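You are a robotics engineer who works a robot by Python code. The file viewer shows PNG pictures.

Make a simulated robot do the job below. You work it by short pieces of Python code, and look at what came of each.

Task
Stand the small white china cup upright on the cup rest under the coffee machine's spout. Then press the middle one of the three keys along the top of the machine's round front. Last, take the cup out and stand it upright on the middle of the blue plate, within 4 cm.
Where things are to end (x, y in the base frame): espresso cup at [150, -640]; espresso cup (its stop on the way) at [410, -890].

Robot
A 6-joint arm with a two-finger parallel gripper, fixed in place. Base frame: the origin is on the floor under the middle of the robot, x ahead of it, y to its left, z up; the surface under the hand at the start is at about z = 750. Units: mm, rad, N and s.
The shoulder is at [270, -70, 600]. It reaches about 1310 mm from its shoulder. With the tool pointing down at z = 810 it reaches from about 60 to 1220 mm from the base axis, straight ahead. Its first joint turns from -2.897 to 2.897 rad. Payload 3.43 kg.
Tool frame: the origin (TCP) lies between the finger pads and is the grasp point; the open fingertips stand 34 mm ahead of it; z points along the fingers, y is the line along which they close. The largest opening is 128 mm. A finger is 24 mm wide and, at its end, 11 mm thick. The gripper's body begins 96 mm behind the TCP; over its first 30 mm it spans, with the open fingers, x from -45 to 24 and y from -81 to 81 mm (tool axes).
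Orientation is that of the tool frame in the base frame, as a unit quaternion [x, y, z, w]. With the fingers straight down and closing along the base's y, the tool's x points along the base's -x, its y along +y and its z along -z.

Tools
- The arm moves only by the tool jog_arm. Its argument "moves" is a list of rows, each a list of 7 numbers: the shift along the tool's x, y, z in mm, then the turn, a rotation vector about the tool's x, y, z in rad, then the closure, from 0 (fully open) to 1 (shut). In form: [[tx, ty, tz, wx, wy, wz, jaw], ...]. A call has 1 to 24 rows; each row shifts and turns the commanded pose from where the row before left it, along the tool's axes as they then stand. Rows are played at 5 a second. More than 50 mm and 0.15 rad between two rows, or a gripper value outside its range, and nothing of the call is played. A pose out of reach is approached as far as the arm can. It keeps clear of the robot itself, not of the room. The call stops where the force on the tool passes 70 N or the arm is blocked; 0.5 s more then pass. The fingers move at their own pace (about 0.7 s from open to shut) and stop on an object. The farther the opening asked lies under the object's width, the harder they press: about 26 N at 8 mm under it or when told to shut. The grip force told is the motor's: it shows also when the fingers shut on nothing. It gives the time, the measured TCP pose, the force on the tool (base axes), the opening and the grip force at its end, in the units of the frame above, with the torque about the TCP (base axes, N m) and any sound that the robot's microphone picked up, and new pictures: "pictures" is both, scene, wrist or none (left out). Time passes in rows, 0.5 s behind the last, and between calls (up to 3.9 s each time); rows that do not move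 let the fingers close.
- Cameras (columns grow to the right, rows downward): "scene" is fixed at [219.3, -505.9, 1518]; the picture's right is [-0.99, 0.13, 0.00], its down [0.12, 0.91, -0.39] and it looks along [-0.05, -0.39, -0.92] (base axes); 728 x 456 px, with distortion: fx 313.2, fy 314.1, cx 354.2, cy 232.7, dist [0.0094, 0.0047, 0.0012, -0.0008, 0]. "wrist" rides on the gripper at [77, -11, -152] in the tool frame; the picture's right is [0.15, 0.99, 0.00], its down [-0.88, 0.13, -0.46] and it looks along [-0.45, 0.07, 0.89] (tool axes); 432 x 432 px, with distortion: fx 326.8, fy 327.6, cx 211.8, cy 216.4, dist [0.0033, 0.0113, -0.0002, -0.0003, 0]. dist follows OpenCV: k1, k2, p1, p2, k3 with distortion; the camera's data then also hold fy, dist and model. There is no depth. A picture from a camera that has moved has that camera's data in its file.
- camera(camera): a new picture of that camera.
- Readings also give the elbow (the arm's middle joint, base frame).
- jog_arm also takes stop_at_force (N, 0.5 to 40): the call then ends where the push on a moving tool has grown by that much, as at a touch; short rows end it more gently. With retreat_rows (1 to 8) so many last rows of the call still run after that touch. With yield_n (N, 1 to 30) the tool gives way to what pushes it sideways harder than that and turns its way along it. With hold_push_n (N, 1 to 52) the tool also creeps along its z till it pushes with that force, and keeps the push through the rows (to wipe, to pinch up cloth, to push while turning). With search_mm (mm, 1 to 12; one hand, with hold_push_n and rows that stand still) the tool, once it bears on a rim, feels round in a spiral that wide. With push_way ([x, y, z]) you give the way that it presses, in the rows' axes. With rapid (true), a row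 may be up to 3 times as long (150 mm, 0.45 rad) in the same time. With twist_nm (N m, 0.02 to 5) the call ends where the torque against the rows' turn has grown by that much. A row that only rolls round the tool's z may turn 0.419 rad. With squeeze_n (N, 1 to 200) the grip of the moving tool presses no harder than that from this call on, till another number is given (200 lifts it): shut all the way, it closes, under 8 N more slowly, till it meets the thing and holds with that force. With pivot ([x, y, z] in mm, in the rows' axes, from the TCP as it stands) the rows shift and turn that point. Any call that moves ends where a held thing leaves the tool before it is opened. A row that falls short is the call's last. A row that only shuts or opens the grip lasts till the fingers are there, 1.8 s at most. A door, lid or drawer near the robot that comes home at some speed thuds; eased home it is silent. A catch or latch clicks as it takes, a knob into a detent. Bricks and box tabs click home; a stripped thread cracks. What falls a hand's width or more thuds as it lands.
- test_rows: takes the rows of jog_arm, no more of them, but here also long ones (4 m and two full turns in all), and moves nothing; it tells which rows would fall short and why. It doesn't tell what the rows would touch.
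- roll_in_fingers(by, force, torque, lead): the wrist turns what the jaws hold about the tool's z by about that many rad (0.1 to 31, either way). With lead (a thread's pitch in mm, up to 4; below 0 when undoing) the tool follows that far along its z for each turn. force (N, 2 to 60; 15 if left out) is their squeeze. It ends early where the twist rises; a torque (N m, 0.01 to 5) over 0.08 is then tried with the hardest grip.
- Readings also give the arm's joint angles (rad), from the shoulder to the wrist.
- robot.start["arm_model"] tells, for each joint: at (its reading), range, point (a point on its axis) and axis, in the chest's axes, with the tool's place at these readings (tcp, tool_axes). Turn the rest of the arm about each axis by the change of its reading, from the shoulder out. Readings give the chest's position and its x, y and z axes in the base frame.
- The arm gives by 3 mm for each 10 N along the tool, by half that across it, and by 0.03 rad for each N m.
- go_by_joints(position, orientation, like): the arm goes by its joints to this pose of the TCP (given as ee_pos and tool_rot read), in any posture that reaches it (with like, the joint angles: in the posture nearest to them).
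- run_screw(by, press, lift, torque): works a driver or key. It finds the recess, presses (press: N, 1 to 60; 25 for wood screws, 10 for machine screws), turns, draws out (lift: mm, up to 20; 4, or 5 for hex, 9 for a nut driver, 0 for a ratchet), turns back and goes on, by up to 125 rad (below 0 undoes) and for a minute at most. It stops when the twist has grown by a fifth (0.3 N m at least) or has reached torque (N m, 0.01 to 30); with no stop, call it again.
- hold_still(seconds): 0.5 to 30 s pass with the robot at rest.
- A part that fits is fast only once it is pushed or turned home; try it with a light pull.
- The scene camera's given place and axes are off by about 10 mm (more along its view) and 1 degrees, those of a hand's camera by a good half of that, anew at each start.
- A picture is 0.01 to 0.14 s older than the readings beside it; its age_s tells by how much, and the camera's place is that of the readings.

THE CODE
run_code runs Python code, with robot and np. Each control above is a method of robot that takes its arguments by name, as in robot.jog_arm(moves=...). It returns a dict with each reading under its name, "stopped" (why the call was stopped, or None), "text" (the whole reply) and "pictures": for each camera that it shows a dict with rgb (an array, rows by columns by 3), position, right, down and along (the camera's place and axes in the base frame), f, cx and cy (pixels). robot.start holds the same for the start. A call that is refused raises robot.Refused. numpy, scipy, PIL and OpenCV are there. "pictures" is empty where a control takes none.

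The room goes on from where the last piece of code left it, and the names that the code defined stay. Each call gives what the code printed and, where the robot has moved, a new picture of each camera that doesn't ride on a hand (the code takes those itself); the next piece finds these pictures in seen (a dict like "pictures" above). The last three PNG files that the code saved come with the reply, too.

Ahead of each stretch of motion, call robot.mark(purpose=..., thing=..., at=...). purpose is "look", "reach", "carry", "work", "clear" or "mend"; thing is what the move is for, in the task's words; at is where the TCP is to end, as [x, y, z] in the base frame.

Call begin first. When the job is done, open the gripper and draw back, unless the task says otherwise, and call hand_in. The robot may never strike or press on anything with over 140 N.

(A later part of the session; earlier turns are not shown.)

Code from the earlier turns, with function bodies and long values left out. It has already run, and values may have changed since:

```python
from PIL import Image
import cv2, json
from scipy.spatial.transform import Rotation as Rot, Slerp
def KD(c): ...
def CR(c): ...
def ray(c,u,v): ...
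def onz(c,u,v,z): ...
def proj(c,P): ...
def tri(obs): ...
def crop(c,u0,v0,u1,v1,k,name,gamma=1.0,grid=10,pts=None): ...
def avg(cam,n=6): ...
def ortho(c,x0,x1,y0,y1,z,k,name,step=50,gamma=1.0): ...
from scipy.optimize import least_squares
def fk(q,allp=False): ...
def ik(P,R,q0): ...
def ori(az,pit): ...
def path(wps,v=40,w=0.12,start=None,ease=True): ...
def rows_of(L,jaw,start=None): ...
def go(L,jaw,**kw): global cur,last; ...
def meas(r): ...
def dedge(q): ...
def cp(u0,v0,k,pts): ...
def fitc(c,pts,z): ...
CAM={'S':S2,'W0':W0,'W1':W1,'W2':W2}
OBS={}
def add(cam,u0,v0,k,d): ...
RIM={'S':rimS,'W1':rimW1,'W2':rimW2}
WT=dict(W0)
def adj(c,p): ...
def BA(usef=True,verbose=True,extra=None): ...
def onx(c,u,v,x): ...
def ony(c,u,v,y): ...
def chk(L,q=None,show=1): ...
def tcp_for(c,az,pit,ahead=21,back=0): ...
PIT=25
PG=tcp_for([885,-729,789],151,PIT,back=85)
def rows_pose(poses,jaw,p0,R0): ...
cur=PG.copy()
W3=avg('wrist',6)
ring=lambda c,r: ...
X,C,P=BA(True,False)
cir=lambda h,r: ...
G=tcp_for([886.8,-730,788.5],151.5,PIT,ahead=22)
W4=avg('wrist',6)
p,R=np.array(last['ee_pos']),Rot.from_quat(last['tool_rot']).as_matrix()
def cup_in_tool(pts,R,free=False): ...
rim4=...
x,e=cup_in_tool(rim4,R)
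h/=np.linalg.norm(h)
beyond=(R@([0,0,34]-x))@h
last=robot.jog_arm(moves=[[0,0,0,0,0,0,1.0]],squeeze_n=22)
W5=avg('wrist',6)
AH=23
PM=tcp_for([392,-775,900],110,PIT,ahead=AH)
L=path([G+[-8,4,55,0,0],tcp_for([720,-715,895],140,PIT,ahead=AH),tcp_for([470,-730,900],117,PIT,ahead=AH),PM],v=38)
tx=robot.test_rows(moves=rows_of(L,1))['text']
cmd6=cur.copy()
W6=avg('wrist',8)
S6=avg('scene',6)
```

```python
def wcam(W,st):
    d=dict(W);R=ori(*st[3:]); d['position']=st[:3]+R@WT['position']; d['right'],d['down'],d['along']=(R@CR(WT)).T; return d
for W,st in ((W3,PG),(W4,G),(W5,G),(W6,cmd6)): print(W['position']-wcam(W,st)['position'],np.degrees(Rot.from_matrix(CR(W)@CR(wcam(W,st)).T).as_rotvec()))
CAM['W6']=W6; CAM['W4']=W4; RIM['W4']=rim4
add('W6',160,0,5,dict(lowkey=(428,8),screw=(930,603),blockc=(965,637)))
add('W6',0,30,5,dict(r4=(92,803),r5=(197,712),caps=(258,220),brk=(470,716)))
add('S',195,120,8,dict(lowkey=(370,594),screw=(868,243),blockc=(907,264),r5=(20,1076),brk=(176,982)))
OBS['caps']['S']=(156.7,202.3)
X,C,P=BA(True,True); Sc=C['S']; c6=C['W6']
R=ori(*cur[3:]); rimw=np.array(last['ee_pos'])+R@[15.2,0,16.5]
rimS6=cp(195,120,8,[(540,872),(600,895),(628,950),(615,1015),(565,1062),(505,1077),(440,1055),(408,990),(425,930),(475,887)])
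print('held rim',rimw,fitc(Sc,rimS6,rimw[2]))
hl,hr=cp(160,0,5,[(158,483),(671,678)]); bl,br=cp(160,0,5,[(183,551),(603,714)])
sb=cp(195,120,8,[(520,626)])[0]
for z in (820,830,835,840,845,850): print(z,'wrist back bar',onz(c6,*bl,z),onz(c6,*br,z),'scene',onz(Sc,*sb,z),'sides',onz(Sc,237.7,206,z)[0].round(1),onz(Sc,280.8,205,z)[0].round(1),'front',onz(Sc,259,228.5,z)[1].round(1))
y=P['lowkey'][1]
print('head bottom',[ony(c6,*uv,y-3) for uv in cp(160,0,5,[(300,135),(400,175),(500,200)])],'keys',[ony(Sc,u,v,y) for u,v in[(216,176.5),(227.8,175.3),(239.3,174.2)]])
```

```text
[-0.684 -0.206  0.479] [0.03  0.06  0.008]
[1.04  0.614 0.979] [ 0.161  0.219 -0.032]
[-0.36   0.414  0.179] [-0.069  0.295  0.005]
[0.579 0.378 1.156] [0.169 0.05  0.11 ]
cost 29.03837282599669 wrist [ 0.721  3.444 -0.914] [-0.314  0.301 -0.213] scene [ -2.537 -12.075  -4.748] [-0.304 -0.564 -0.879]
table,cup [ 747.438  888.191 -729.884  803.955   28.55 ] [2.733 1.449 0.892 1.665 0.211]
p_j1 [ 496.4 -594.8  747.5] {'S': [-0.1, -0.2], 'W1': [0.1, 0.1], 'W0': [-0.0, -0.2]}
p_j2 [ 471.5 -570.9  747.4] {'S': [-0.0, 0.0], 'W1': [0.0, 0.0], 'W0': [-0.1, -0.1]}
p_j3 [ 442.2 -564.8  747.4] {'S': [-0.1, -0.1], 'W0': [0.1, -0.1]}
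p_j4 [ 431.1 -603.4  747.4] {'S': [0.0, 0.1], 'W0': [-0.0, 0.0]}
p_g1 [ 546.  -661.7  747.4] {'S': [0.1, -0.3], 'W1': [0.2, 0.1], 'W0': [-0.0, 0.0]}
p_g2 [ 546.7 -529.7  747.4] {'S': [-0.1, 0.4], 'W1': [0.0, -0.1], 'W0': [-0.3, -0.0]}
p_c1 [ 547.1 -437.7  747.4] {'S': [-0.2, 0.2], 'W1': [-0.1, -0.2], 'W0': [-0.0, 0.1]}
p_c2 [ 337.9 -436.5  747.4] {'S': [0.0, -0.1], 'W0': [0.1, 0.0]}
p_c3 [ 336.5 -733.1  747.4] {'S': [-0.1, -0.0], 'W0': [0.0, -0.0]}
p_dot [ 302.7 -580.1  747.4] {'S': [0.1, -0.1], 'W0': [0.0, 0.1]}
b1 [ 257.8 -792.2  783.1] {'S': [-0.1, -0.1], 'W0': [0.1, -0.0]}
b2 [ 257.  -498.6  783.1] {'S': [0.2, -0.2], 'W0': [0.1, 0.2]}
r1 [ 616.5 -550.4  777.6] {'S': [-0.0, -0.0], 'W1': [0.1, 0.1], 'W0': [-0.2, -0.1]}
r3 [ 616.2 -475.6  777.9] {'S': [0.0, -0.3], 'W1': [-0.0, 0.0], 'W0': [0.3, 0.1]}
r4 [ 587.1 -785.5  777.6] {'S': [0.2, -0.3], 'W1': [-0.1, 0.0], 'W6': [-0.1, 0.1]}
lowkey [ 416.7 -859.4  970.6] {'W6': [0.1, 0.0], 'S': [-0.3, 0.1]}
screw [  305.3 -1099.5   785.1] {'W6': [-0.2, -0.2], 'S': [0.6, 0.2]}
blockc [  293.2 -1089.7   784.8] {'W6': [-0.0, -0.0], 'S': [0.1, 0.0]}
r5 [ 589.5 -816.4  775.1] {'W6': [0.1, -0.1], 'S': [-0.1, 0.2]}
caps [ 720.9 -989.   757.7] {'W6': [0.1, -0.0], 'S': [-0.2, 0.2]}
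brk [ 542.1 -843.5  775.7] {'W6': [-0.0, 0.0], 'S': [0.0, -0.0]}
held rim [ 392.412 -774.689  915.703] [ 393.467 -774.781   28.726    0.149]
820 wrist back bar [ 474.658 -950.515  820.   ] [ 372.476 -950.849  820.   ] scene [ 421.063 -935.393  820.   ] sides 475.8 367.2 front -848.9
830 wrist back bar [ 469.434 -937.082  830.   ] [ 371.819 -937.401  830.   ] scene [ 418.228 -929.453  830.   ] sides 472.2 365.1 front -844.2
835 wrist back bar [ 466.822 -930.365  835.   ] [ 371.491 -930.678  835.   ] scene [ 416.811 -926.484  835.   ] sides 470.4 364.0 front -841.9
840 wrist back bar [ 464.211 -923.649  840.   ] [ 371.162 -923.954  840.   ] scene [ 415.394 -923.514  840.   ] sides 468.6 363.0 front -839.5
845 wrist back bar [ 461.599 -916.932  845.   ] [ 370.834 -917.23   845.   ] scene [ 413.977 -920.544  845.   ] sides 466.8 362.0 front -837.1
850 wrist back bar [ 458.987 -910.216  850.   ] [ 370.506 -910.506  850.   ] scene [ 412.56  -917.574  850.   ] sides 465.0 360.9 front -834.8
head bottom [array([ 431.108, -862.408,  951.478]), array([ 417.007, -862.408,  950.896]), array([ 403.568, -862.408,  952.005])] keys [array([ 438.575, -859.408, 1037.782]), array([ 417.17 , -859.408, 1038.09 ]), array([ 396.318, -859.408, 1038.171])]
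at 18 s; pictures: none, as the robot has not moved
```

```python
M=tcp_for([415,-888,888.5],110,PIT,ahead=AH)
L=path([tcp_for([411,-860,895],110,PIT,ahead=AH),M],v=20); chk(L,show=3)
robot.mark(purpose='carry',thing='small white china cup',at=[float(M[0]),float(M[1]),892])
r=go(L,1.0)
assert r['stopped'] is None and np.linalg.norm(r['force'])<3
L=[cur+[0,0,-1.2*(i+1),0,0] for i in range(11)]
r=go(L,1.0,stop_at_force=2.5)
W7=avg('wrist',6); S7=avg('scene',6); r7=last
crop(W7,0,0,432,432,2,'w.png',0.7,grid=50,pts=rim4)
```

```text
[ 387. -765.  910.  110.   25.] [ 1.49 -0.04  0.    2.04 -1.69 -0.24 -1.56] dq 0.03 e 0.000 edge 137 wr [ 310. -551. 1016.]
[ 400. -821.  907.  110.   25.] [ 1.47  0.05  0.    1.93 -1.71 -0.23 -1.54] dq 0.03 e 0.000 edge 121 wr [ 323. -608. 1013.]
[ 408. -868.  898.  110.   25.] [ 1.47  0.14  0.    1.85 -1.71 -0.23 -1.53] dq 0.02 e 0.000 edge 107 wr [ 330. -655. 1004.]
7 rows, least edge distance 106.6
time_s: 20.1
ee_pos: [407.7, -867.9, 898.7]
tool_rot: [0.692, -0.483, 0.439, 0.308]
force: [-0.3, -0.1, -1.0]
moment: [0.02, 0.04, 0.03]
width: 59.8
grip_force: 19.7
joint angles: [1.471, 0.133, 0.0, 1.85, -1.731, -0.23, -1.515]
elbow: [283.2, -189.5, 1162.2]
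joints allow a turn about the tool's z of: [4.538, -1.571]
chest position: [270.5, -1.1, 598.0]
chest axes: [[1.0, 0.0001, -0.0012], [-0.0001, 1.0, 0.0023], [0.0012, -0.0023, 1.0]]
stops so far: 1
stopped None cmd [ 407.871 -868.412  898.22   110.      25.   ] err [-0.171  0.512  0.48 ] [0.079 0.163 0.092]
time_s: 22.5
ee_pos: [406.0, -866.6, 889.6]
tool_rot: [0.692, -0.483, 0.44, 0.307]
force: [-1.1, -0.6, 0.7]
moment: [-0.05, 0.02, -0.01]
width: 59.8
grip_force: 19.9
joint angles: [1.471, 0.136, 0.0, 1.864, -1.649, -0.227, -1.599]
elbow: [281.2, -194.1, 1160.4]
joints allow a turn about the tool's z of: [4.538, -1.396]
chest position: [270.5, -1.0, 598.0]
chest axes: [[1.0, 0.0, -0.0011], [0.0, 1.0, 0.0022], [0.0011, -0.0022, 1.0]]
stops so far: 1
stopped in row 9: the force on the tool changed by as much as was asked; the commanded pose now lies on the row's line, as far along as the tool got
stopped stopped in row 9: the force on the tool changed by as much as was asked; the commanded pose now lies on the row's line, as far along as the tool got cmd [ 407.871 -868.412  885.02   110.      25.   ] err [-1.871  1.812  4.58 ] [0.103 0.028 0.177]
at 22 s; pictures: scene, w.png
```

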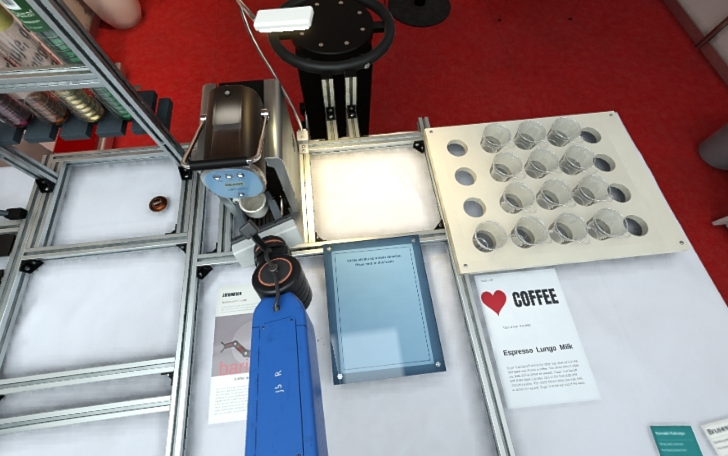

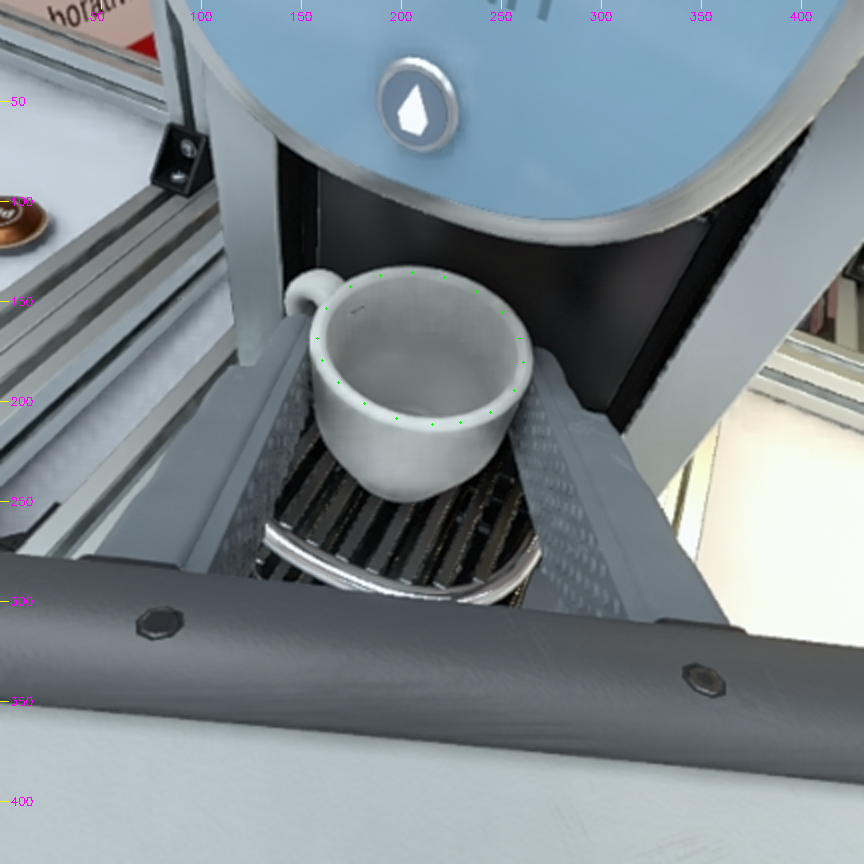

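```python
cur=np.array([M[0],M[1],889.6,110,PIT]); print(W7['position']-wcam(W7,cur)['position'])
CAM['W7']=W7
crop(W7,100,10,370,320,4,'a.png',0.55,grid=20)
c7=adj(W7,X[:6])
ortho(c7,340,500,-950,-810,840,6,'b.png',step=20,gamma=0.6)
crop(S7,215,160,305,240,10,'c.png',0.6)
print(tri([(c7,208.3,51.8),(c6,*OBS['lowkey']['W6']),(Sc,*OBS['lowkey']['S'])]))
# front edge of the right cheek (a vertical line) from two views
for y in (-915,-920,-925,-930,-935): print(y,ony(c6,*cp(160,0,5,[(1010,445)])[0],y),ony(Sc,*cp(195,120,8,[(775,500)])[0],y),ony(c7,400,160,y),ony(c6,*hr,y),ony(c6,*hl,y))
```

```text
[-0.221  1.578  0.576]
(array([ 416.334, -859.244,  971.307]), [array([-0.8,  2.6]), array([ 0.8, -1. ]), array([-0.2, -0.1])])
-915 [ 327.678 -915.     919.803] [ 323.204 -915.     910.149] [ 329.396 -915.     924.711] [ 361.419 -915.     859.606] [ 467.698 -915.     859.104]
-920 [ 327.11  -920.     917.465] [ 324.487 -920.     902.429] [ 327.752 -920.     921.51 ] [ 361.487 -920.     856.132] [ 469.772 -920.     855.621]
-925 [ 326.542 -925.     915.127] [ 325.771 -925.     894.71 ] [ 326.108 -925.     918.31 ] [ 361.556 -925.     852.659] [ 471.845 -925.     852.138]
-930 [ 325.974 -930.     912.788] [ 327.054 -930.     886.99 ] [ 324.463 -930.     915.109] [ 361.625 -930.     849.185] [ 473.919 -930.     848.655]
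-935 [ 325.406 -935.     910.45 ] [ 328.338 -935.     879.271] [ 322.819 -935.     911.909] [ 361.693 -935.     845.711] [ 475.992 -935.     845.171]
at 22 s; pictures: a.png, b.png, c.png
```

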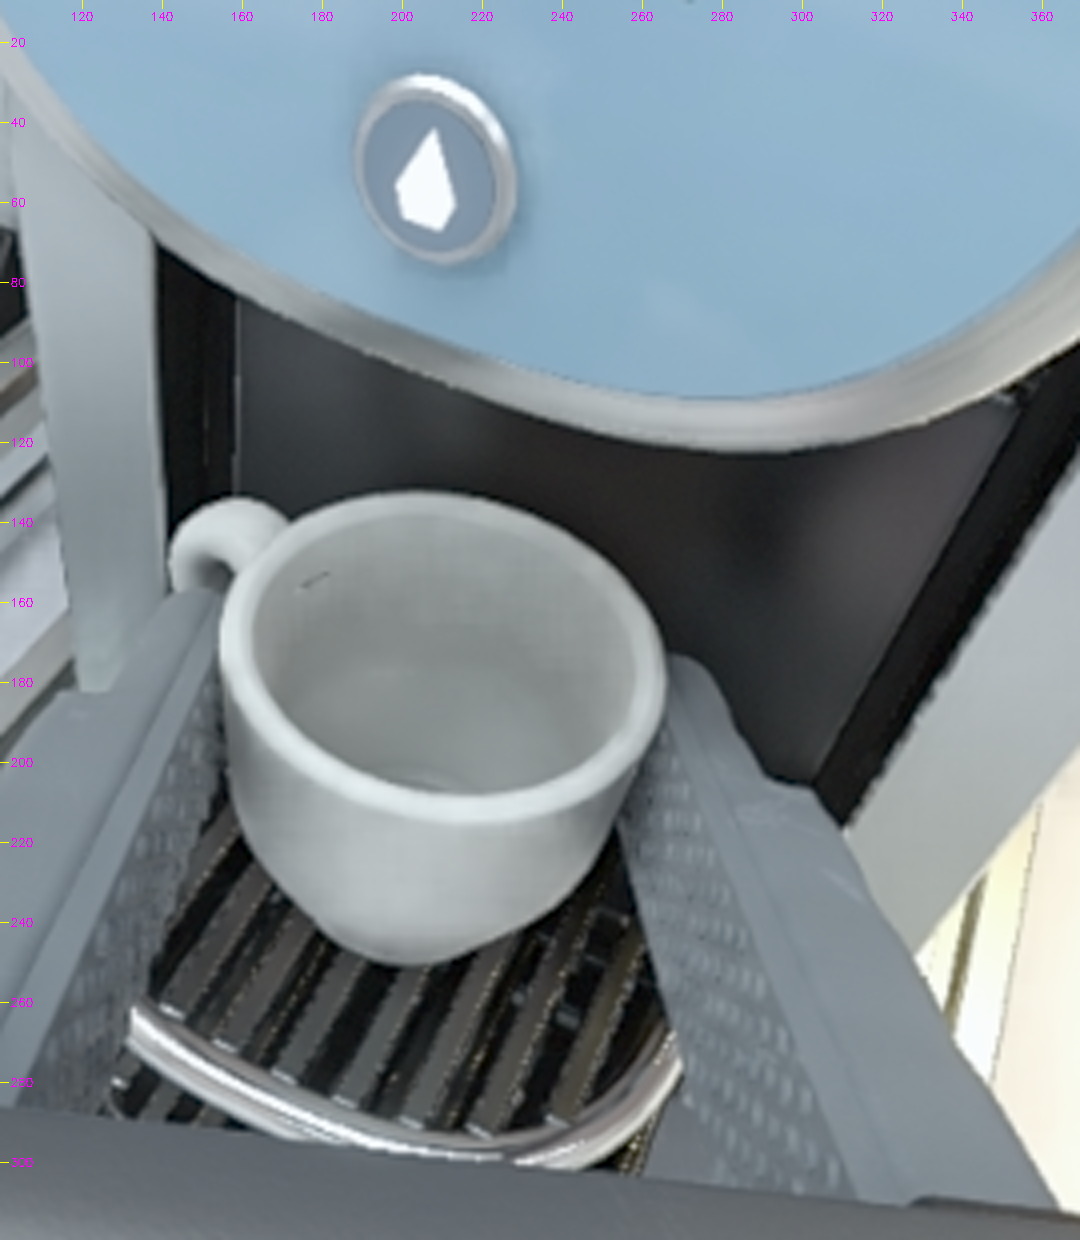

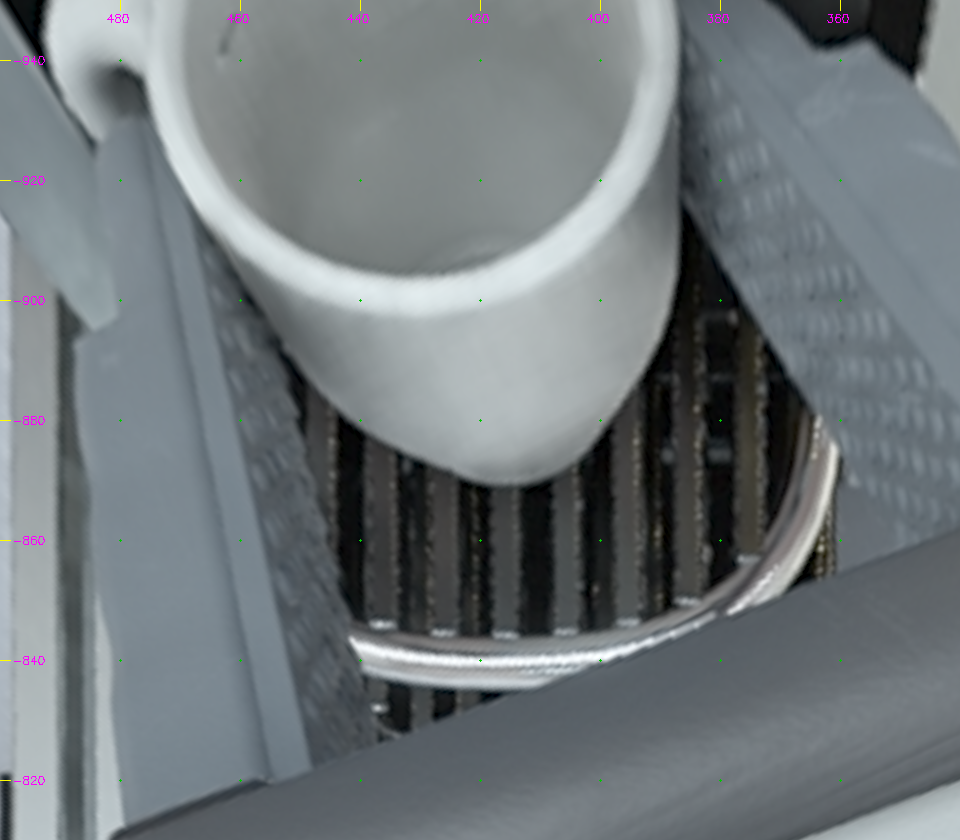

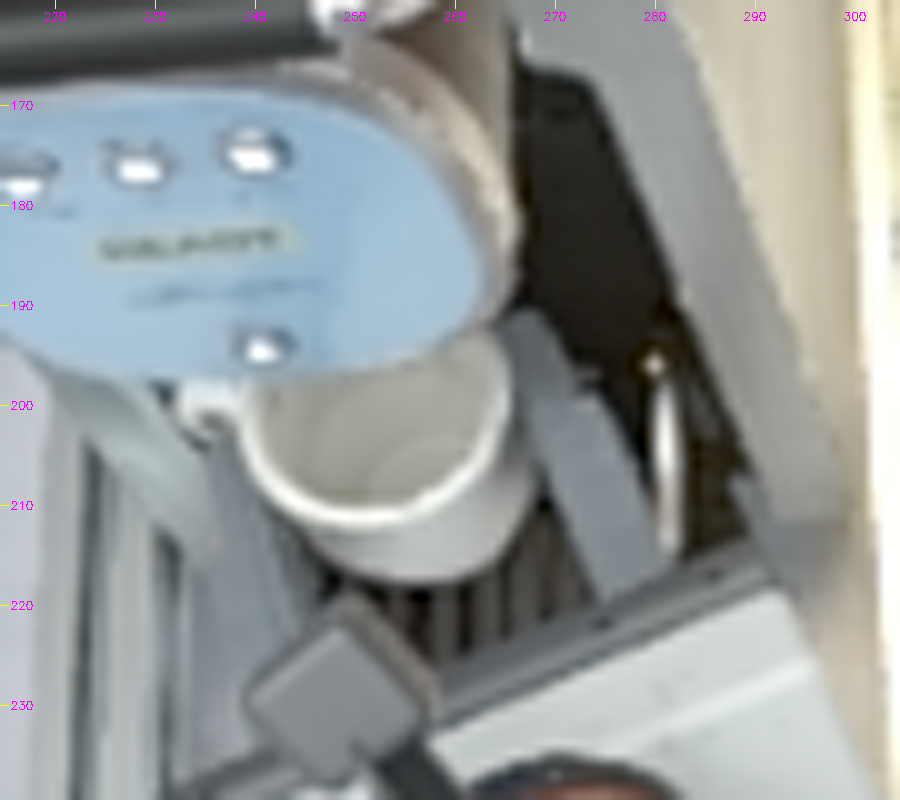

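```python
REST=cur.copy(); JO=1-78/128
bk=np.array([np.cos(np.radians(110)),np.sin(np.radians(110)),0,0,0])
KT=np.array([10,7,34.]); KEY=np.array([416.5,-859,1038])
def at_key(p,az=108,pit=12): return np.r_[np.array(p)-ori(az,pit)@KT,az,pit]
PK=at_key(KEY+[0,25,0])
L=path([REST+bk*55+[0,0,4,0,0],REST+bk*92+[5,0,45,-.5,-3.5],PK],v=24); chk(L)
J=np.array([JO if (b-REST)@bk<70 and b[2]<REST[2]+25 else np.nan for b in L]); k=np.isnan(J); J[k]=np.minimum(1,np.linspace(JO,1.25,k.sum()+1)[1:])
for b,j in zip(L,J):
    w=64*(1-j)+11; T_=np.array([b[:3]+ori(*b[3:])@[12,s*w,34] for s in(-1,1)]); print(round(j,2),T_.round().tolist())
tx=robot.test_rows(moves=rows_of(L,J))['text']; print(tx); assert 'every row' in tx
```

```text
[ 404. -858.  890.  110.   25.] [ 1.47  0.13  0.    1.88 -1.62 -0.23 -1.63] dq 0.03 e 0.000 edge 109 wr [ 326. -644.  996.]
[ 396. -838.  891.  110.   25.] [ 1.48  0.09  0.    1.92 -1.6  -0.24 -1.66] dq 0.04 e 0.000 edge 115 wr [ 318. -624.  997.]
[ 389. -817.  894.  110.   25.] [ 1.49  0.05  0.    1.96 -1.6  -0.25 -1.66] dq 0.04 e 0.000 edge 121 wr [ 311. -603. 1000.]
[ 385. -799.  905.  110.   24.] [ 1.5   0.01  0.    1.99 -1.58 -0.25 -1.67] dq 0.04 e 0.000 edge 128 wr [ 307. -583. 1007.]
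[ 382. -785.  922.  110.   23.] [ 1.5  -0.02  0.    2.   -1.56 -0.25 -1.69] dq 0.03 e 0.000 edge 133 wr [ 304. -567. 1019.]
[ 382. -782.  944.  109.   21.] [ 1.5  -0.04  0.    1.99 -1.53 -0.25 -1.71] dq 0.03 e 0.000 edge 136 wr [ 304. -560. 1032.]
[ 385. -783.  965.  109.   19.] [ 1.5  -0.05  0.    1.98 -1.49 -0.24 -1.73] dq 0.04 e 0.000 edge 138 wr [ 307. -558. 1046.]
[ 391. -785.  987.  109.   17.] [ 1.48 -0.06  0.    1.95 -1.45 -0.23 -1.77] dq 0.05 e 0.000 edge 139 wr [ 313. -557. 1059.]
[ 398. -789. 1007.  108.   15.] [ 1.47 -0.06  0.    1.93 -1.39 -0.21 -1.81] dq 0.06 e 0.000 edge 139 wr [ 322. -558. 1071.]
[ 407. -795. 1026.  108.   13.] [ 1.45 -0.05  0.    1.9  -1.31 -0.2  -1.88] dq 0.07 e 0.000 edge 138 wr [ 331. -562. 1082.]
[ 412. -798. 1035.  108.   12.] [ 1.44 -0.05  0.    1.89 -1.27 -0.19 -1.91] dq 0.04 e 0.000 edge 138 wr [ 336. -565. 1087.]
11 rows, least edge distance 108.8
0.39 [[463.0, -875.0, 886.0], [369.0, -909.0, 886.0]]
0.39 [[455.0, -854.0, 887.0], [361.0, -888.0, 887.0]]
0.39 [[448.0, -833.0, 890.0], [354.0, -868.0, 890.0]]
0.5 [[438.0, -818.0, 902.0], [356.0, -847.0, 902.0]]
0.61 [[428.0, -807.0, 920.0], [360.0, -832.0, 920.0]]
0.71 [[421.0, -806.0, 943.0], [366.0, -826.0, 943.0]]
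0.82 [[418.0, -809.0, 966.0], [375.0, -824.0, 966.0]]
0.93 [[417.0, -814.0, 988.0], [388.0, -824.0, 988.0]]
1.0 [[420.0, -819.0, 1010.0], [399.0, -826.0, 1010.0]]
1.0 [[429.0, -825.0, 1030.0], [408.0, -832.0, 1030.0]]
1.0 [[434.0, -829.0, 1040.0], [413.0, -836.0, 1040.0]]
every row is in reach
at 22 s; pictures: scene
```

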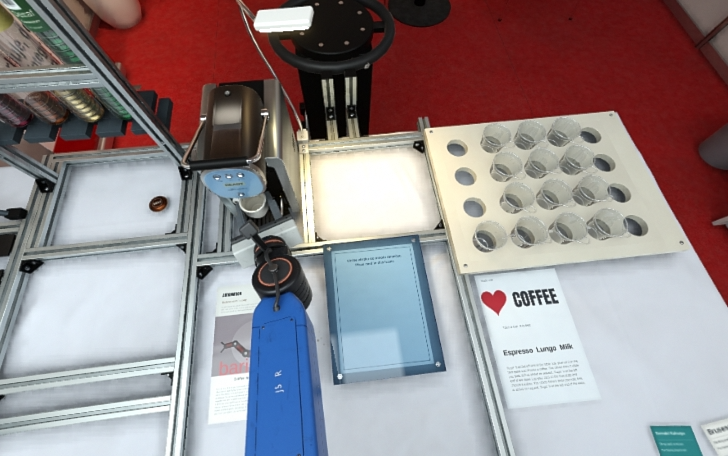

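```python
robot.mark(purpose='clear',thing='small white china cup',at=list(map(float,REST[:3])))
last=robot.jog_arm(moves=[[0,0,0,0,0,0,JO]]); print(last['width'],last['force'],last['stopped'])
W8=avg('wrist',4); crop(W8,90,100,330,300,4,'a.png',0.8,grid=20,pts=rim4)
assert last['width']>72
robot.mark(purpose='reach',thing='middle key',at=list(map(float,PK[:3])))
r=go(L,J); r9=last
W9=avg('wrist',8); S9=avg('scene',6)
c9=adj(wcam(W9,cur),X[:6])
crop(W9,0,0,432,432,2,'w.png',0.8,grid=50,pts=proj(c9,[KEY,cur[:3]+ori(*cur[3:])@KT]))
crop(S9,190,150,300,250,9,'c.png',0.7)
```

```text
77.6 [0.1, 0.1, 0.3] None
time_s: 26.0
ee_pos: [412.6, -797.7, 1036.5]
tool_rot: [0.63, -0.458, 0.507, 0.369]
force: [-0.6, -0.2, 0.5]
moment: [-0.02, -0.02, 0.02]
width: 0.0
grip_force: 8.6
joint angles: [1.438, -0.056, 0.0, 1.887, -1.312, -0.183, -1.871]
elbow: [272.8, -82.1, 1178.9]
joints allow a turn about the tool's z of: [4.887, -1.222]
chest position: [270.5, -0.7, 598.0]
chest axes: [[1.0, 0.0, -0.0011], [0.0, 1.0, 0.0018], [0.0011, -0.0018, 1.0]]
stops so far: 1
stopped None cmd [ 412.238 -798.23  1035.288  108.      12.   ] err [0.362 0.53  1.212] [ 0.301  0.129 -0.058]
at 26 s; pictures: scene, a.png, w.png, c.png
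```

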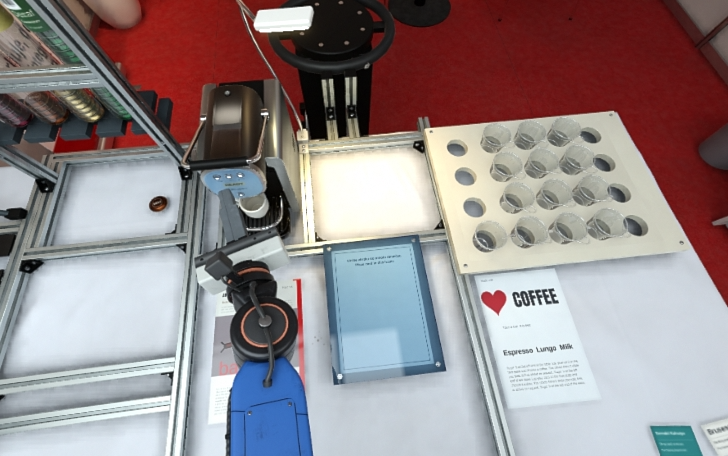

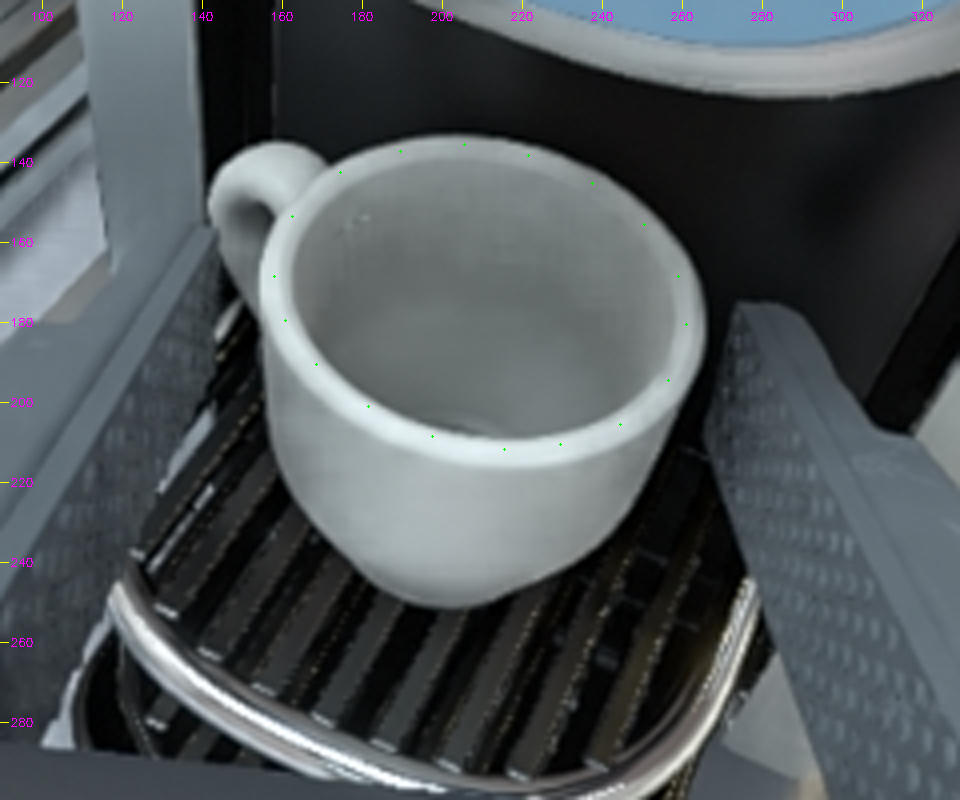

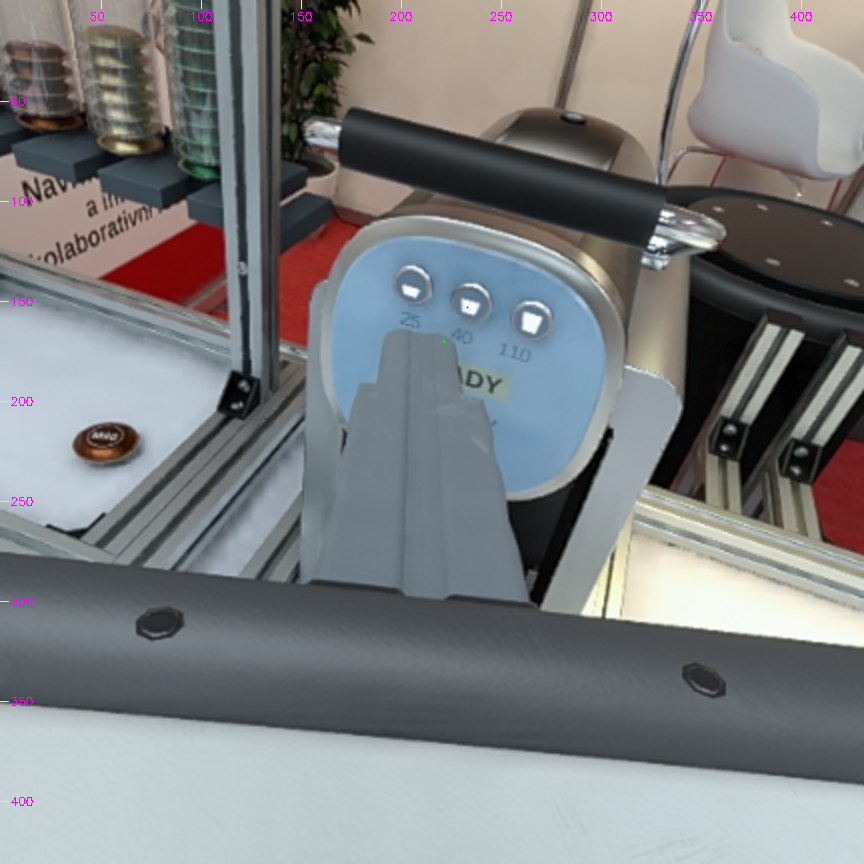

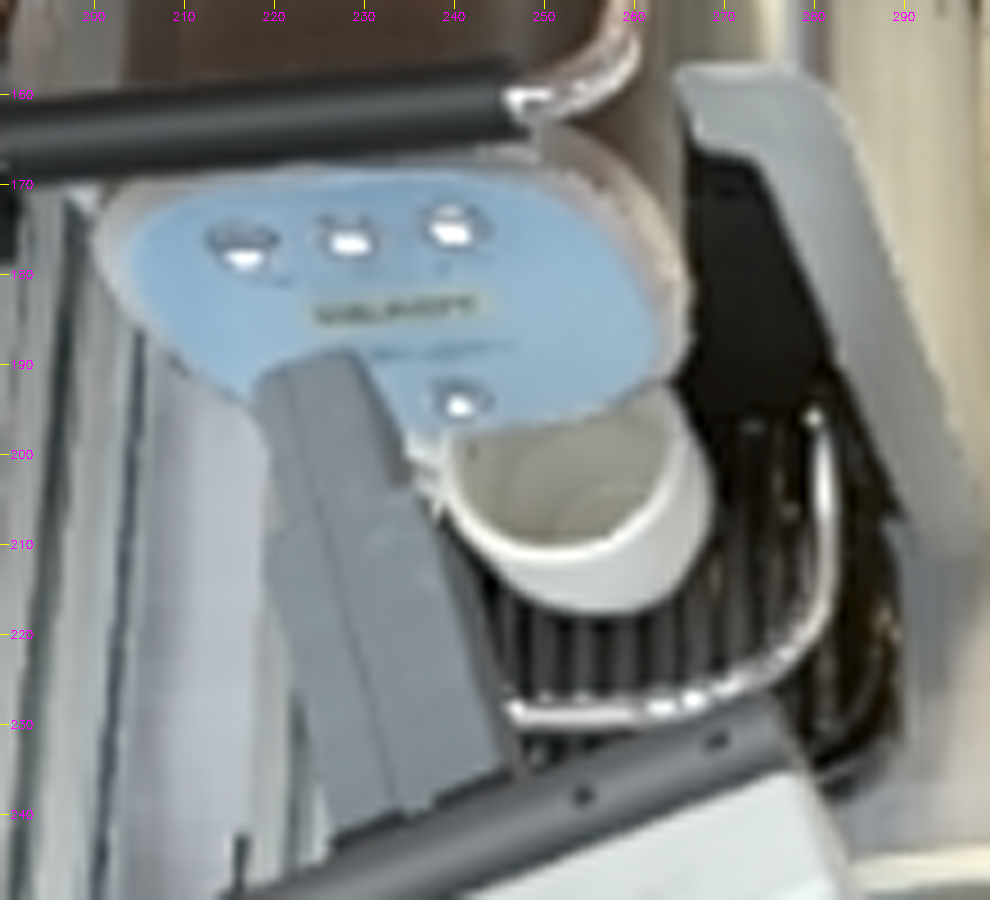

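```python
R=ori(*cur[3:]); tp=np.array([cur[:3]+R@[12,y,34] for y in(-11,-7,0,7,11)])
crop(W9,175,115,285,205,10,'a.png',1.0,pts=proj(c9,np.r_[[KEY],tp]))
crop(S9,205,163,255,205,20,'b.png',1.0,pts=proj(Sc,np.r_[[KEY],tp]))
print(W9['position']-wcam(W9,cur)['position'])
for c in (c9,adj(W9,X[:6])):
    print(tri([(c,234.7,151),(Sc,227.8,175.6)]), tri([(c,206,142),(Sc,216,177)])[0], tri([(c,266,160),(Sc,239.3,174.5)])[0])
print(tri([(c7,207.3,53),(Sc,240.2,194)]))
```

```text
[0.297 0.955 1.093]
(array([ 415.674, -856.594, 1041.056]), [array([-0.3, -0.2]), array([0.1, 0. ])]) [ 435.866 -855.251 1042.009] [ 394.585 -856.004 1041.843]
(array([ 416.156, -857.301, 1040.086]), [array([-0.2, -0.2]), array([0.1, 0. ])]) [ 436.508 -856.    1040.973] [ 394.891 -856.585 1041.02 ]
(array([ 416.353, -857.988,  972.375]), [array([-1.1, -0.4]), array([ 0.2, -0. ])])
at 26 s; pictures: a.png, b.png
```

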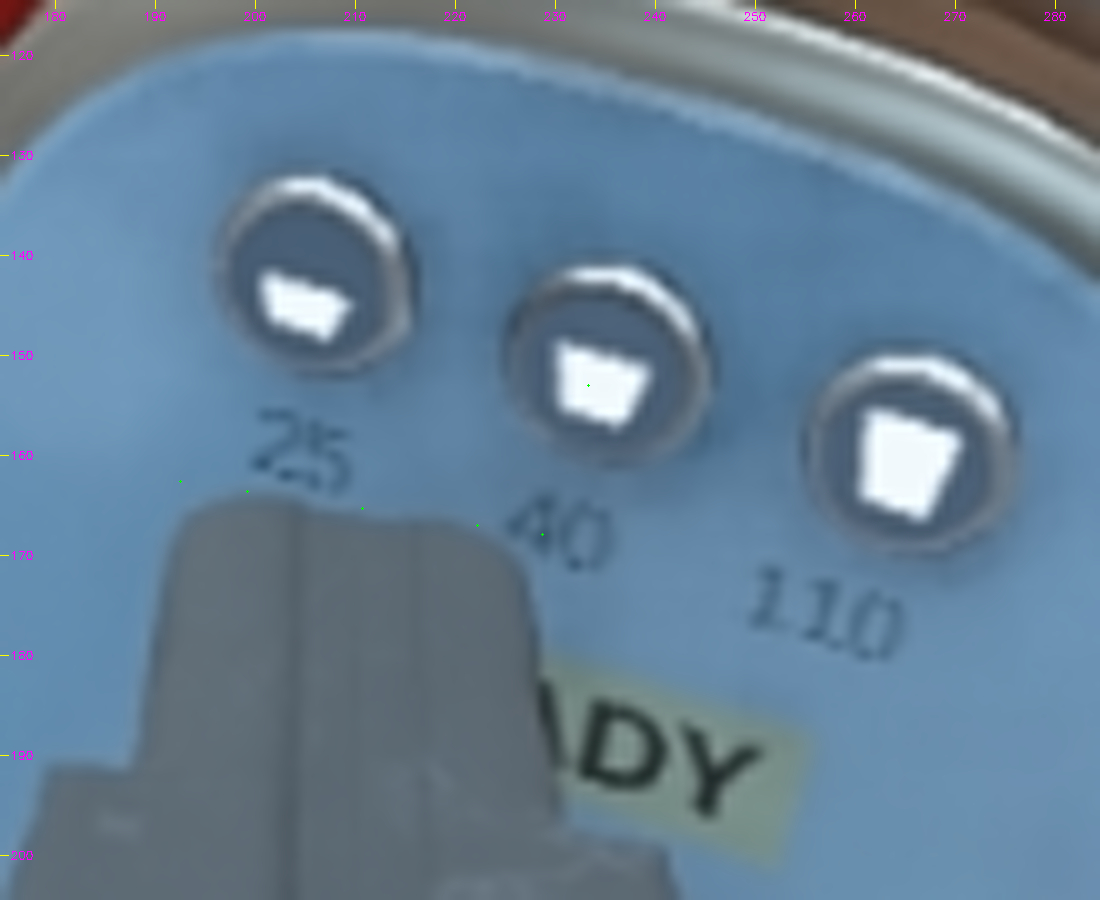

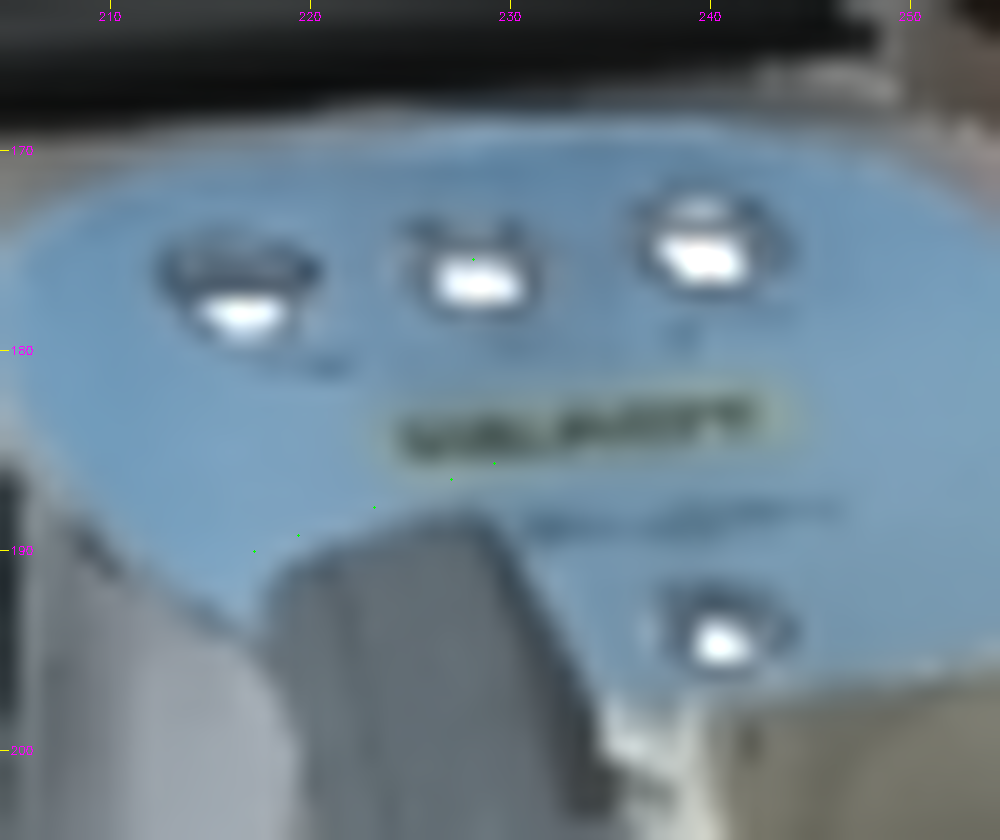

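```python
kc=tri([(c9,234.3,152.6),(Sc,228.5,176.6)])[0]; KEY=ony(c9,234.7,151.3,kc[1])
tc,res=tri([(c9,223.5,168.3),(Sc,228.2,188.4)]); print(KEY,tc,res,R.T@(tc-cur[:3]))
KT=np.array([10.3,8.0,33.0]); T0=at_key(KEY); print(T0-cur)
assert np.abs((T0-cur)[[0,2]]).max()<5
A0=T0+[0,7,0,0,0]
L=[cur+(A0-cur)*(i+1)/4 for i in range(4)]+[A0+[0,-1.4*(i+1),0,0,0] for i in range(12)]
L+=[L[-1]+[0,10,0,0,0],L[-1]+[0,28,0,0,0]]
robot.mark(purpose='work',thing='middle key',at=list(map(float,T0[:3])))
r=go(L,1.0,stop_at_force=6.5,retreat_rows=2); r10=last
W10=avg('wrist',6); S10=avg('scene',6)
crop(W10,140,90,350,280,5,'a.png',1.0,grid=20); crop(S10,190,150,300,250,9,'c.png',0.7)
```

```text
[ 415.039 -854.685 1041.744] [ 413.999 -828.595 1042.633] [array([0.7, 0.6]), array([-0.4, -0. ])] [13.302  7.708 27.252]
[ -0.227 -21.247   3.243   0.     -0.   ]
time_s: 30.5
ee_pos: [411.1, -797.1, 1038.1]
tool_rot: [0.629, -0.458, 0.508, 0.37]
force: [-0.6, 0.9, 0.5]
moment: [-0.01, -0.02, 0.02]
width: 0.0
grip_force: 8.8
joint angles: [1.438, -0.058, 0.0, 1.883, -1.337, -0.182, -1.847]
elbow: [272.7, -82.1, 1172.5]
joints allow a turn about the tool's z of: [4.887, -1.222]
a touch in row 16; it went on from row 17
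chest position: [270.5, -0.9, 598.0]
chest axes: [[1.0, -0.0002, -0.0011], [0.0002, 1.0, 0.0018], [0.0011, -0.0018, 1.0]]
heard: click
stops so far: 1
stopped None cmd [ 412.011 -801.277 1038.53   108.      12.   ] err [-0.911  4.177 -0.43 ] [ 0.134  0.051 -0.126]
at 32 s; pictures: scene, a.png, c.png
```

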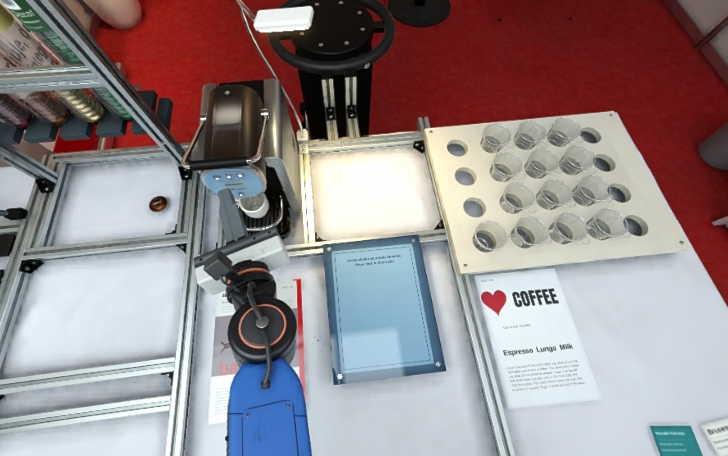

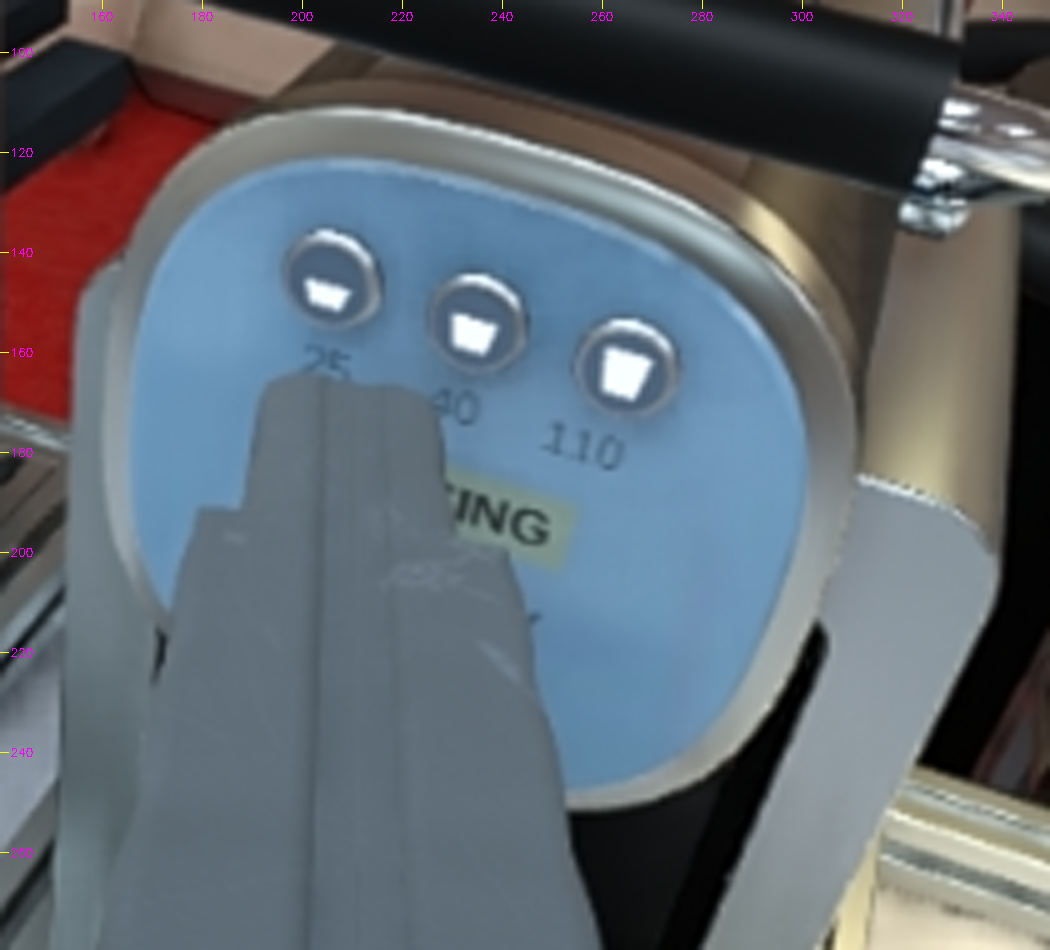

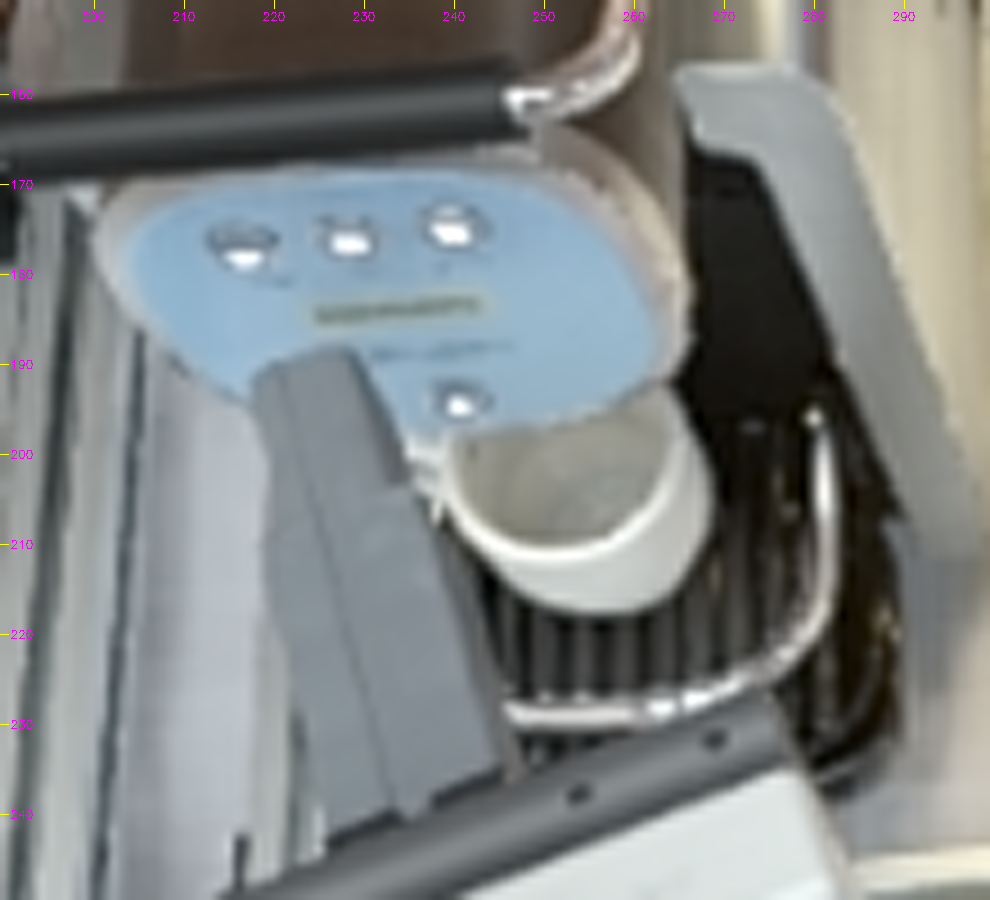

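```python
tiles=[];disp=lambda W:W['rgb'][184:204,230:254].mean(2)
d0=disp(W10); ys=[last['ee_pos']]
for i in range(10):
    h=robot.hold_still(seconds=2); ys.append(h['ee_pos'])
    Wn=avg('wrist',2); Sn=avg('scene',2)
    cc=np.corrcoef(disp(Wn).ravel(),d0.ravel())[0,1]; print(h['time_s'],h.get('heard'),round(cc,2))
    tiles.append(np.vstack([Wn['rgb'][140:210,200:280],Sn['rgb'][165:225,200:280]]))
    if cc<.8: break
last=h; print(np.mean(ys,0))
Image.fromarray(cv2.resize(np.hstack(tiles[-4:]).astype(np.uint8),None,fx=5,fy=5,interpolation=cv2.INTER_CUBIC)).save('a.png')
```

```text
37.6 None 0.5
[ 411.15 -796.95 1038.1 ]
at 38 s; pictures: scene, a.png
```

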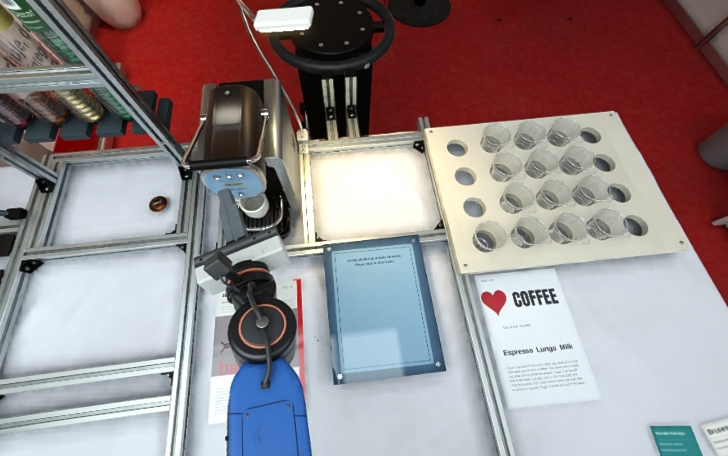

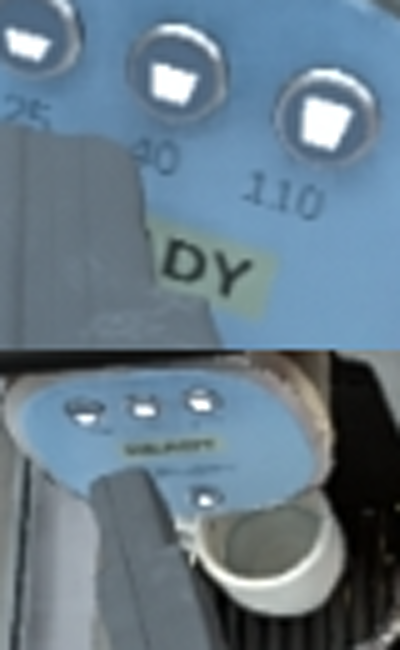

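```python
Wn=avg('wrist',6); 
def cen(W,u,v):
    a=W['rgb'][v-7:v+8,u-7:u+8].min(2); m=np.clip(a-170,0,None); Y,X_=np.mgrid[v-7:v+8,u-7:u+8]; return (m*X_).sum()/m.sum(),(m*Y).sum()/m.sum()
Pk=ony(c9,*cen(W9,234,153),-857); uv=cen(Wn,234,156)
for y in (-795,-796,-797,-798,-799): print(y,proj(adj(wcam(Wn,np.r_[cur[0],y,cur[2:]]),X[:6]),Pk)[0]-uv)
cur[1]=-797.5
L=path([REST+bk*92+[5,0,45,-.5,-3.5],REST+bk*55+[0,0,4,0,0],REST+[0,0,.3,0,0]],v=22); chk(L,show=4)
JO2=1-80/128; J=np.maximum(JO2,1-0.2*np.arange(1,len(L)+1)); print(J)
robot.mark(purpose='reach',thing='small white china cup',at=list(map(float,REST[:3])))
r=go(L,J)
W11=avg('wrist',6); crop(W11,90,100,330,300,4,'a.png',0.8,grid=20,pts=rim4)
```

```text
-795 [ 0.477 -0.936]
-796 [ 0.06  -0.306]
-797 [-0.36   0.329]
-798 [-0.783  0.968]
-799 [-1.209  1.612]
[ 408. -794. 1030.  108.   13.] [ 1.45 -0.05  0.    1.9  -1.34 -0.19 -1.85] dq 0.01 e 0.000 edge 138 wr [ 331. -562. 1085.]
[ 383. -782.  954.  109.   20.] [ 1.5  -0.04  0.    1.98 -1.52 -0.25 -1.72] dq 0.03 e 0.000 edge 137 wr [ 305. -559. 1039.]
[ 390. -821.  893.  110.   25.] [ 1.49  0.06  0.    1.95 -1.59 -0.25 -1.66] dq 0.04 e 0.000 edge 120 wr [ 312. -607.  999.]
[ 408. -868.  890.  110.   25.] [ 1.47  0.14  0.    1.86 -1.64 -0.22 -1.61] dq 0.02 e 0.000 edge 106 wr [ 330. -655.  996.]
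12 rows, least edge distance 105.8
[0.8   0.6   0.4   0.375 0.375 0.375 0.375 0.375 0.375 0.375 0.375 0.375]
time_s: 40.5
ee_pos: [406.9, -867.0, 891.7]
tool_rot: [0.691, -0.483, 0.439, 0.31]
force: [-1.2, 0.2, 0.2]
moment: [0.0, -0.01, 0.03]
width: 80.1
grip_force: 0.0
joint angles: [1.47, 0.134, 0.0, 1.866, -1.639, -0.223, -1.611]
elbow: [281.2, -190.3, 1163.3]
joints allow a turn about the tool's z of: [4.538, -1.396]
chest position: [270.5, -1.0, 598.0]
chest axes: [[1.0, 0.0, -0.0011], [0.0, 1.0, 0.0022], [0.0011, -0.0022, 1.0]]
stops so far: 1
stopped None cmd [ 407.871 -868.412  889.9    110.      25.   ] err [-0.971  1.412  1.8  ] [-0.114  0.224 -0.065]
at 41 s; pictures: scene, a.png
```

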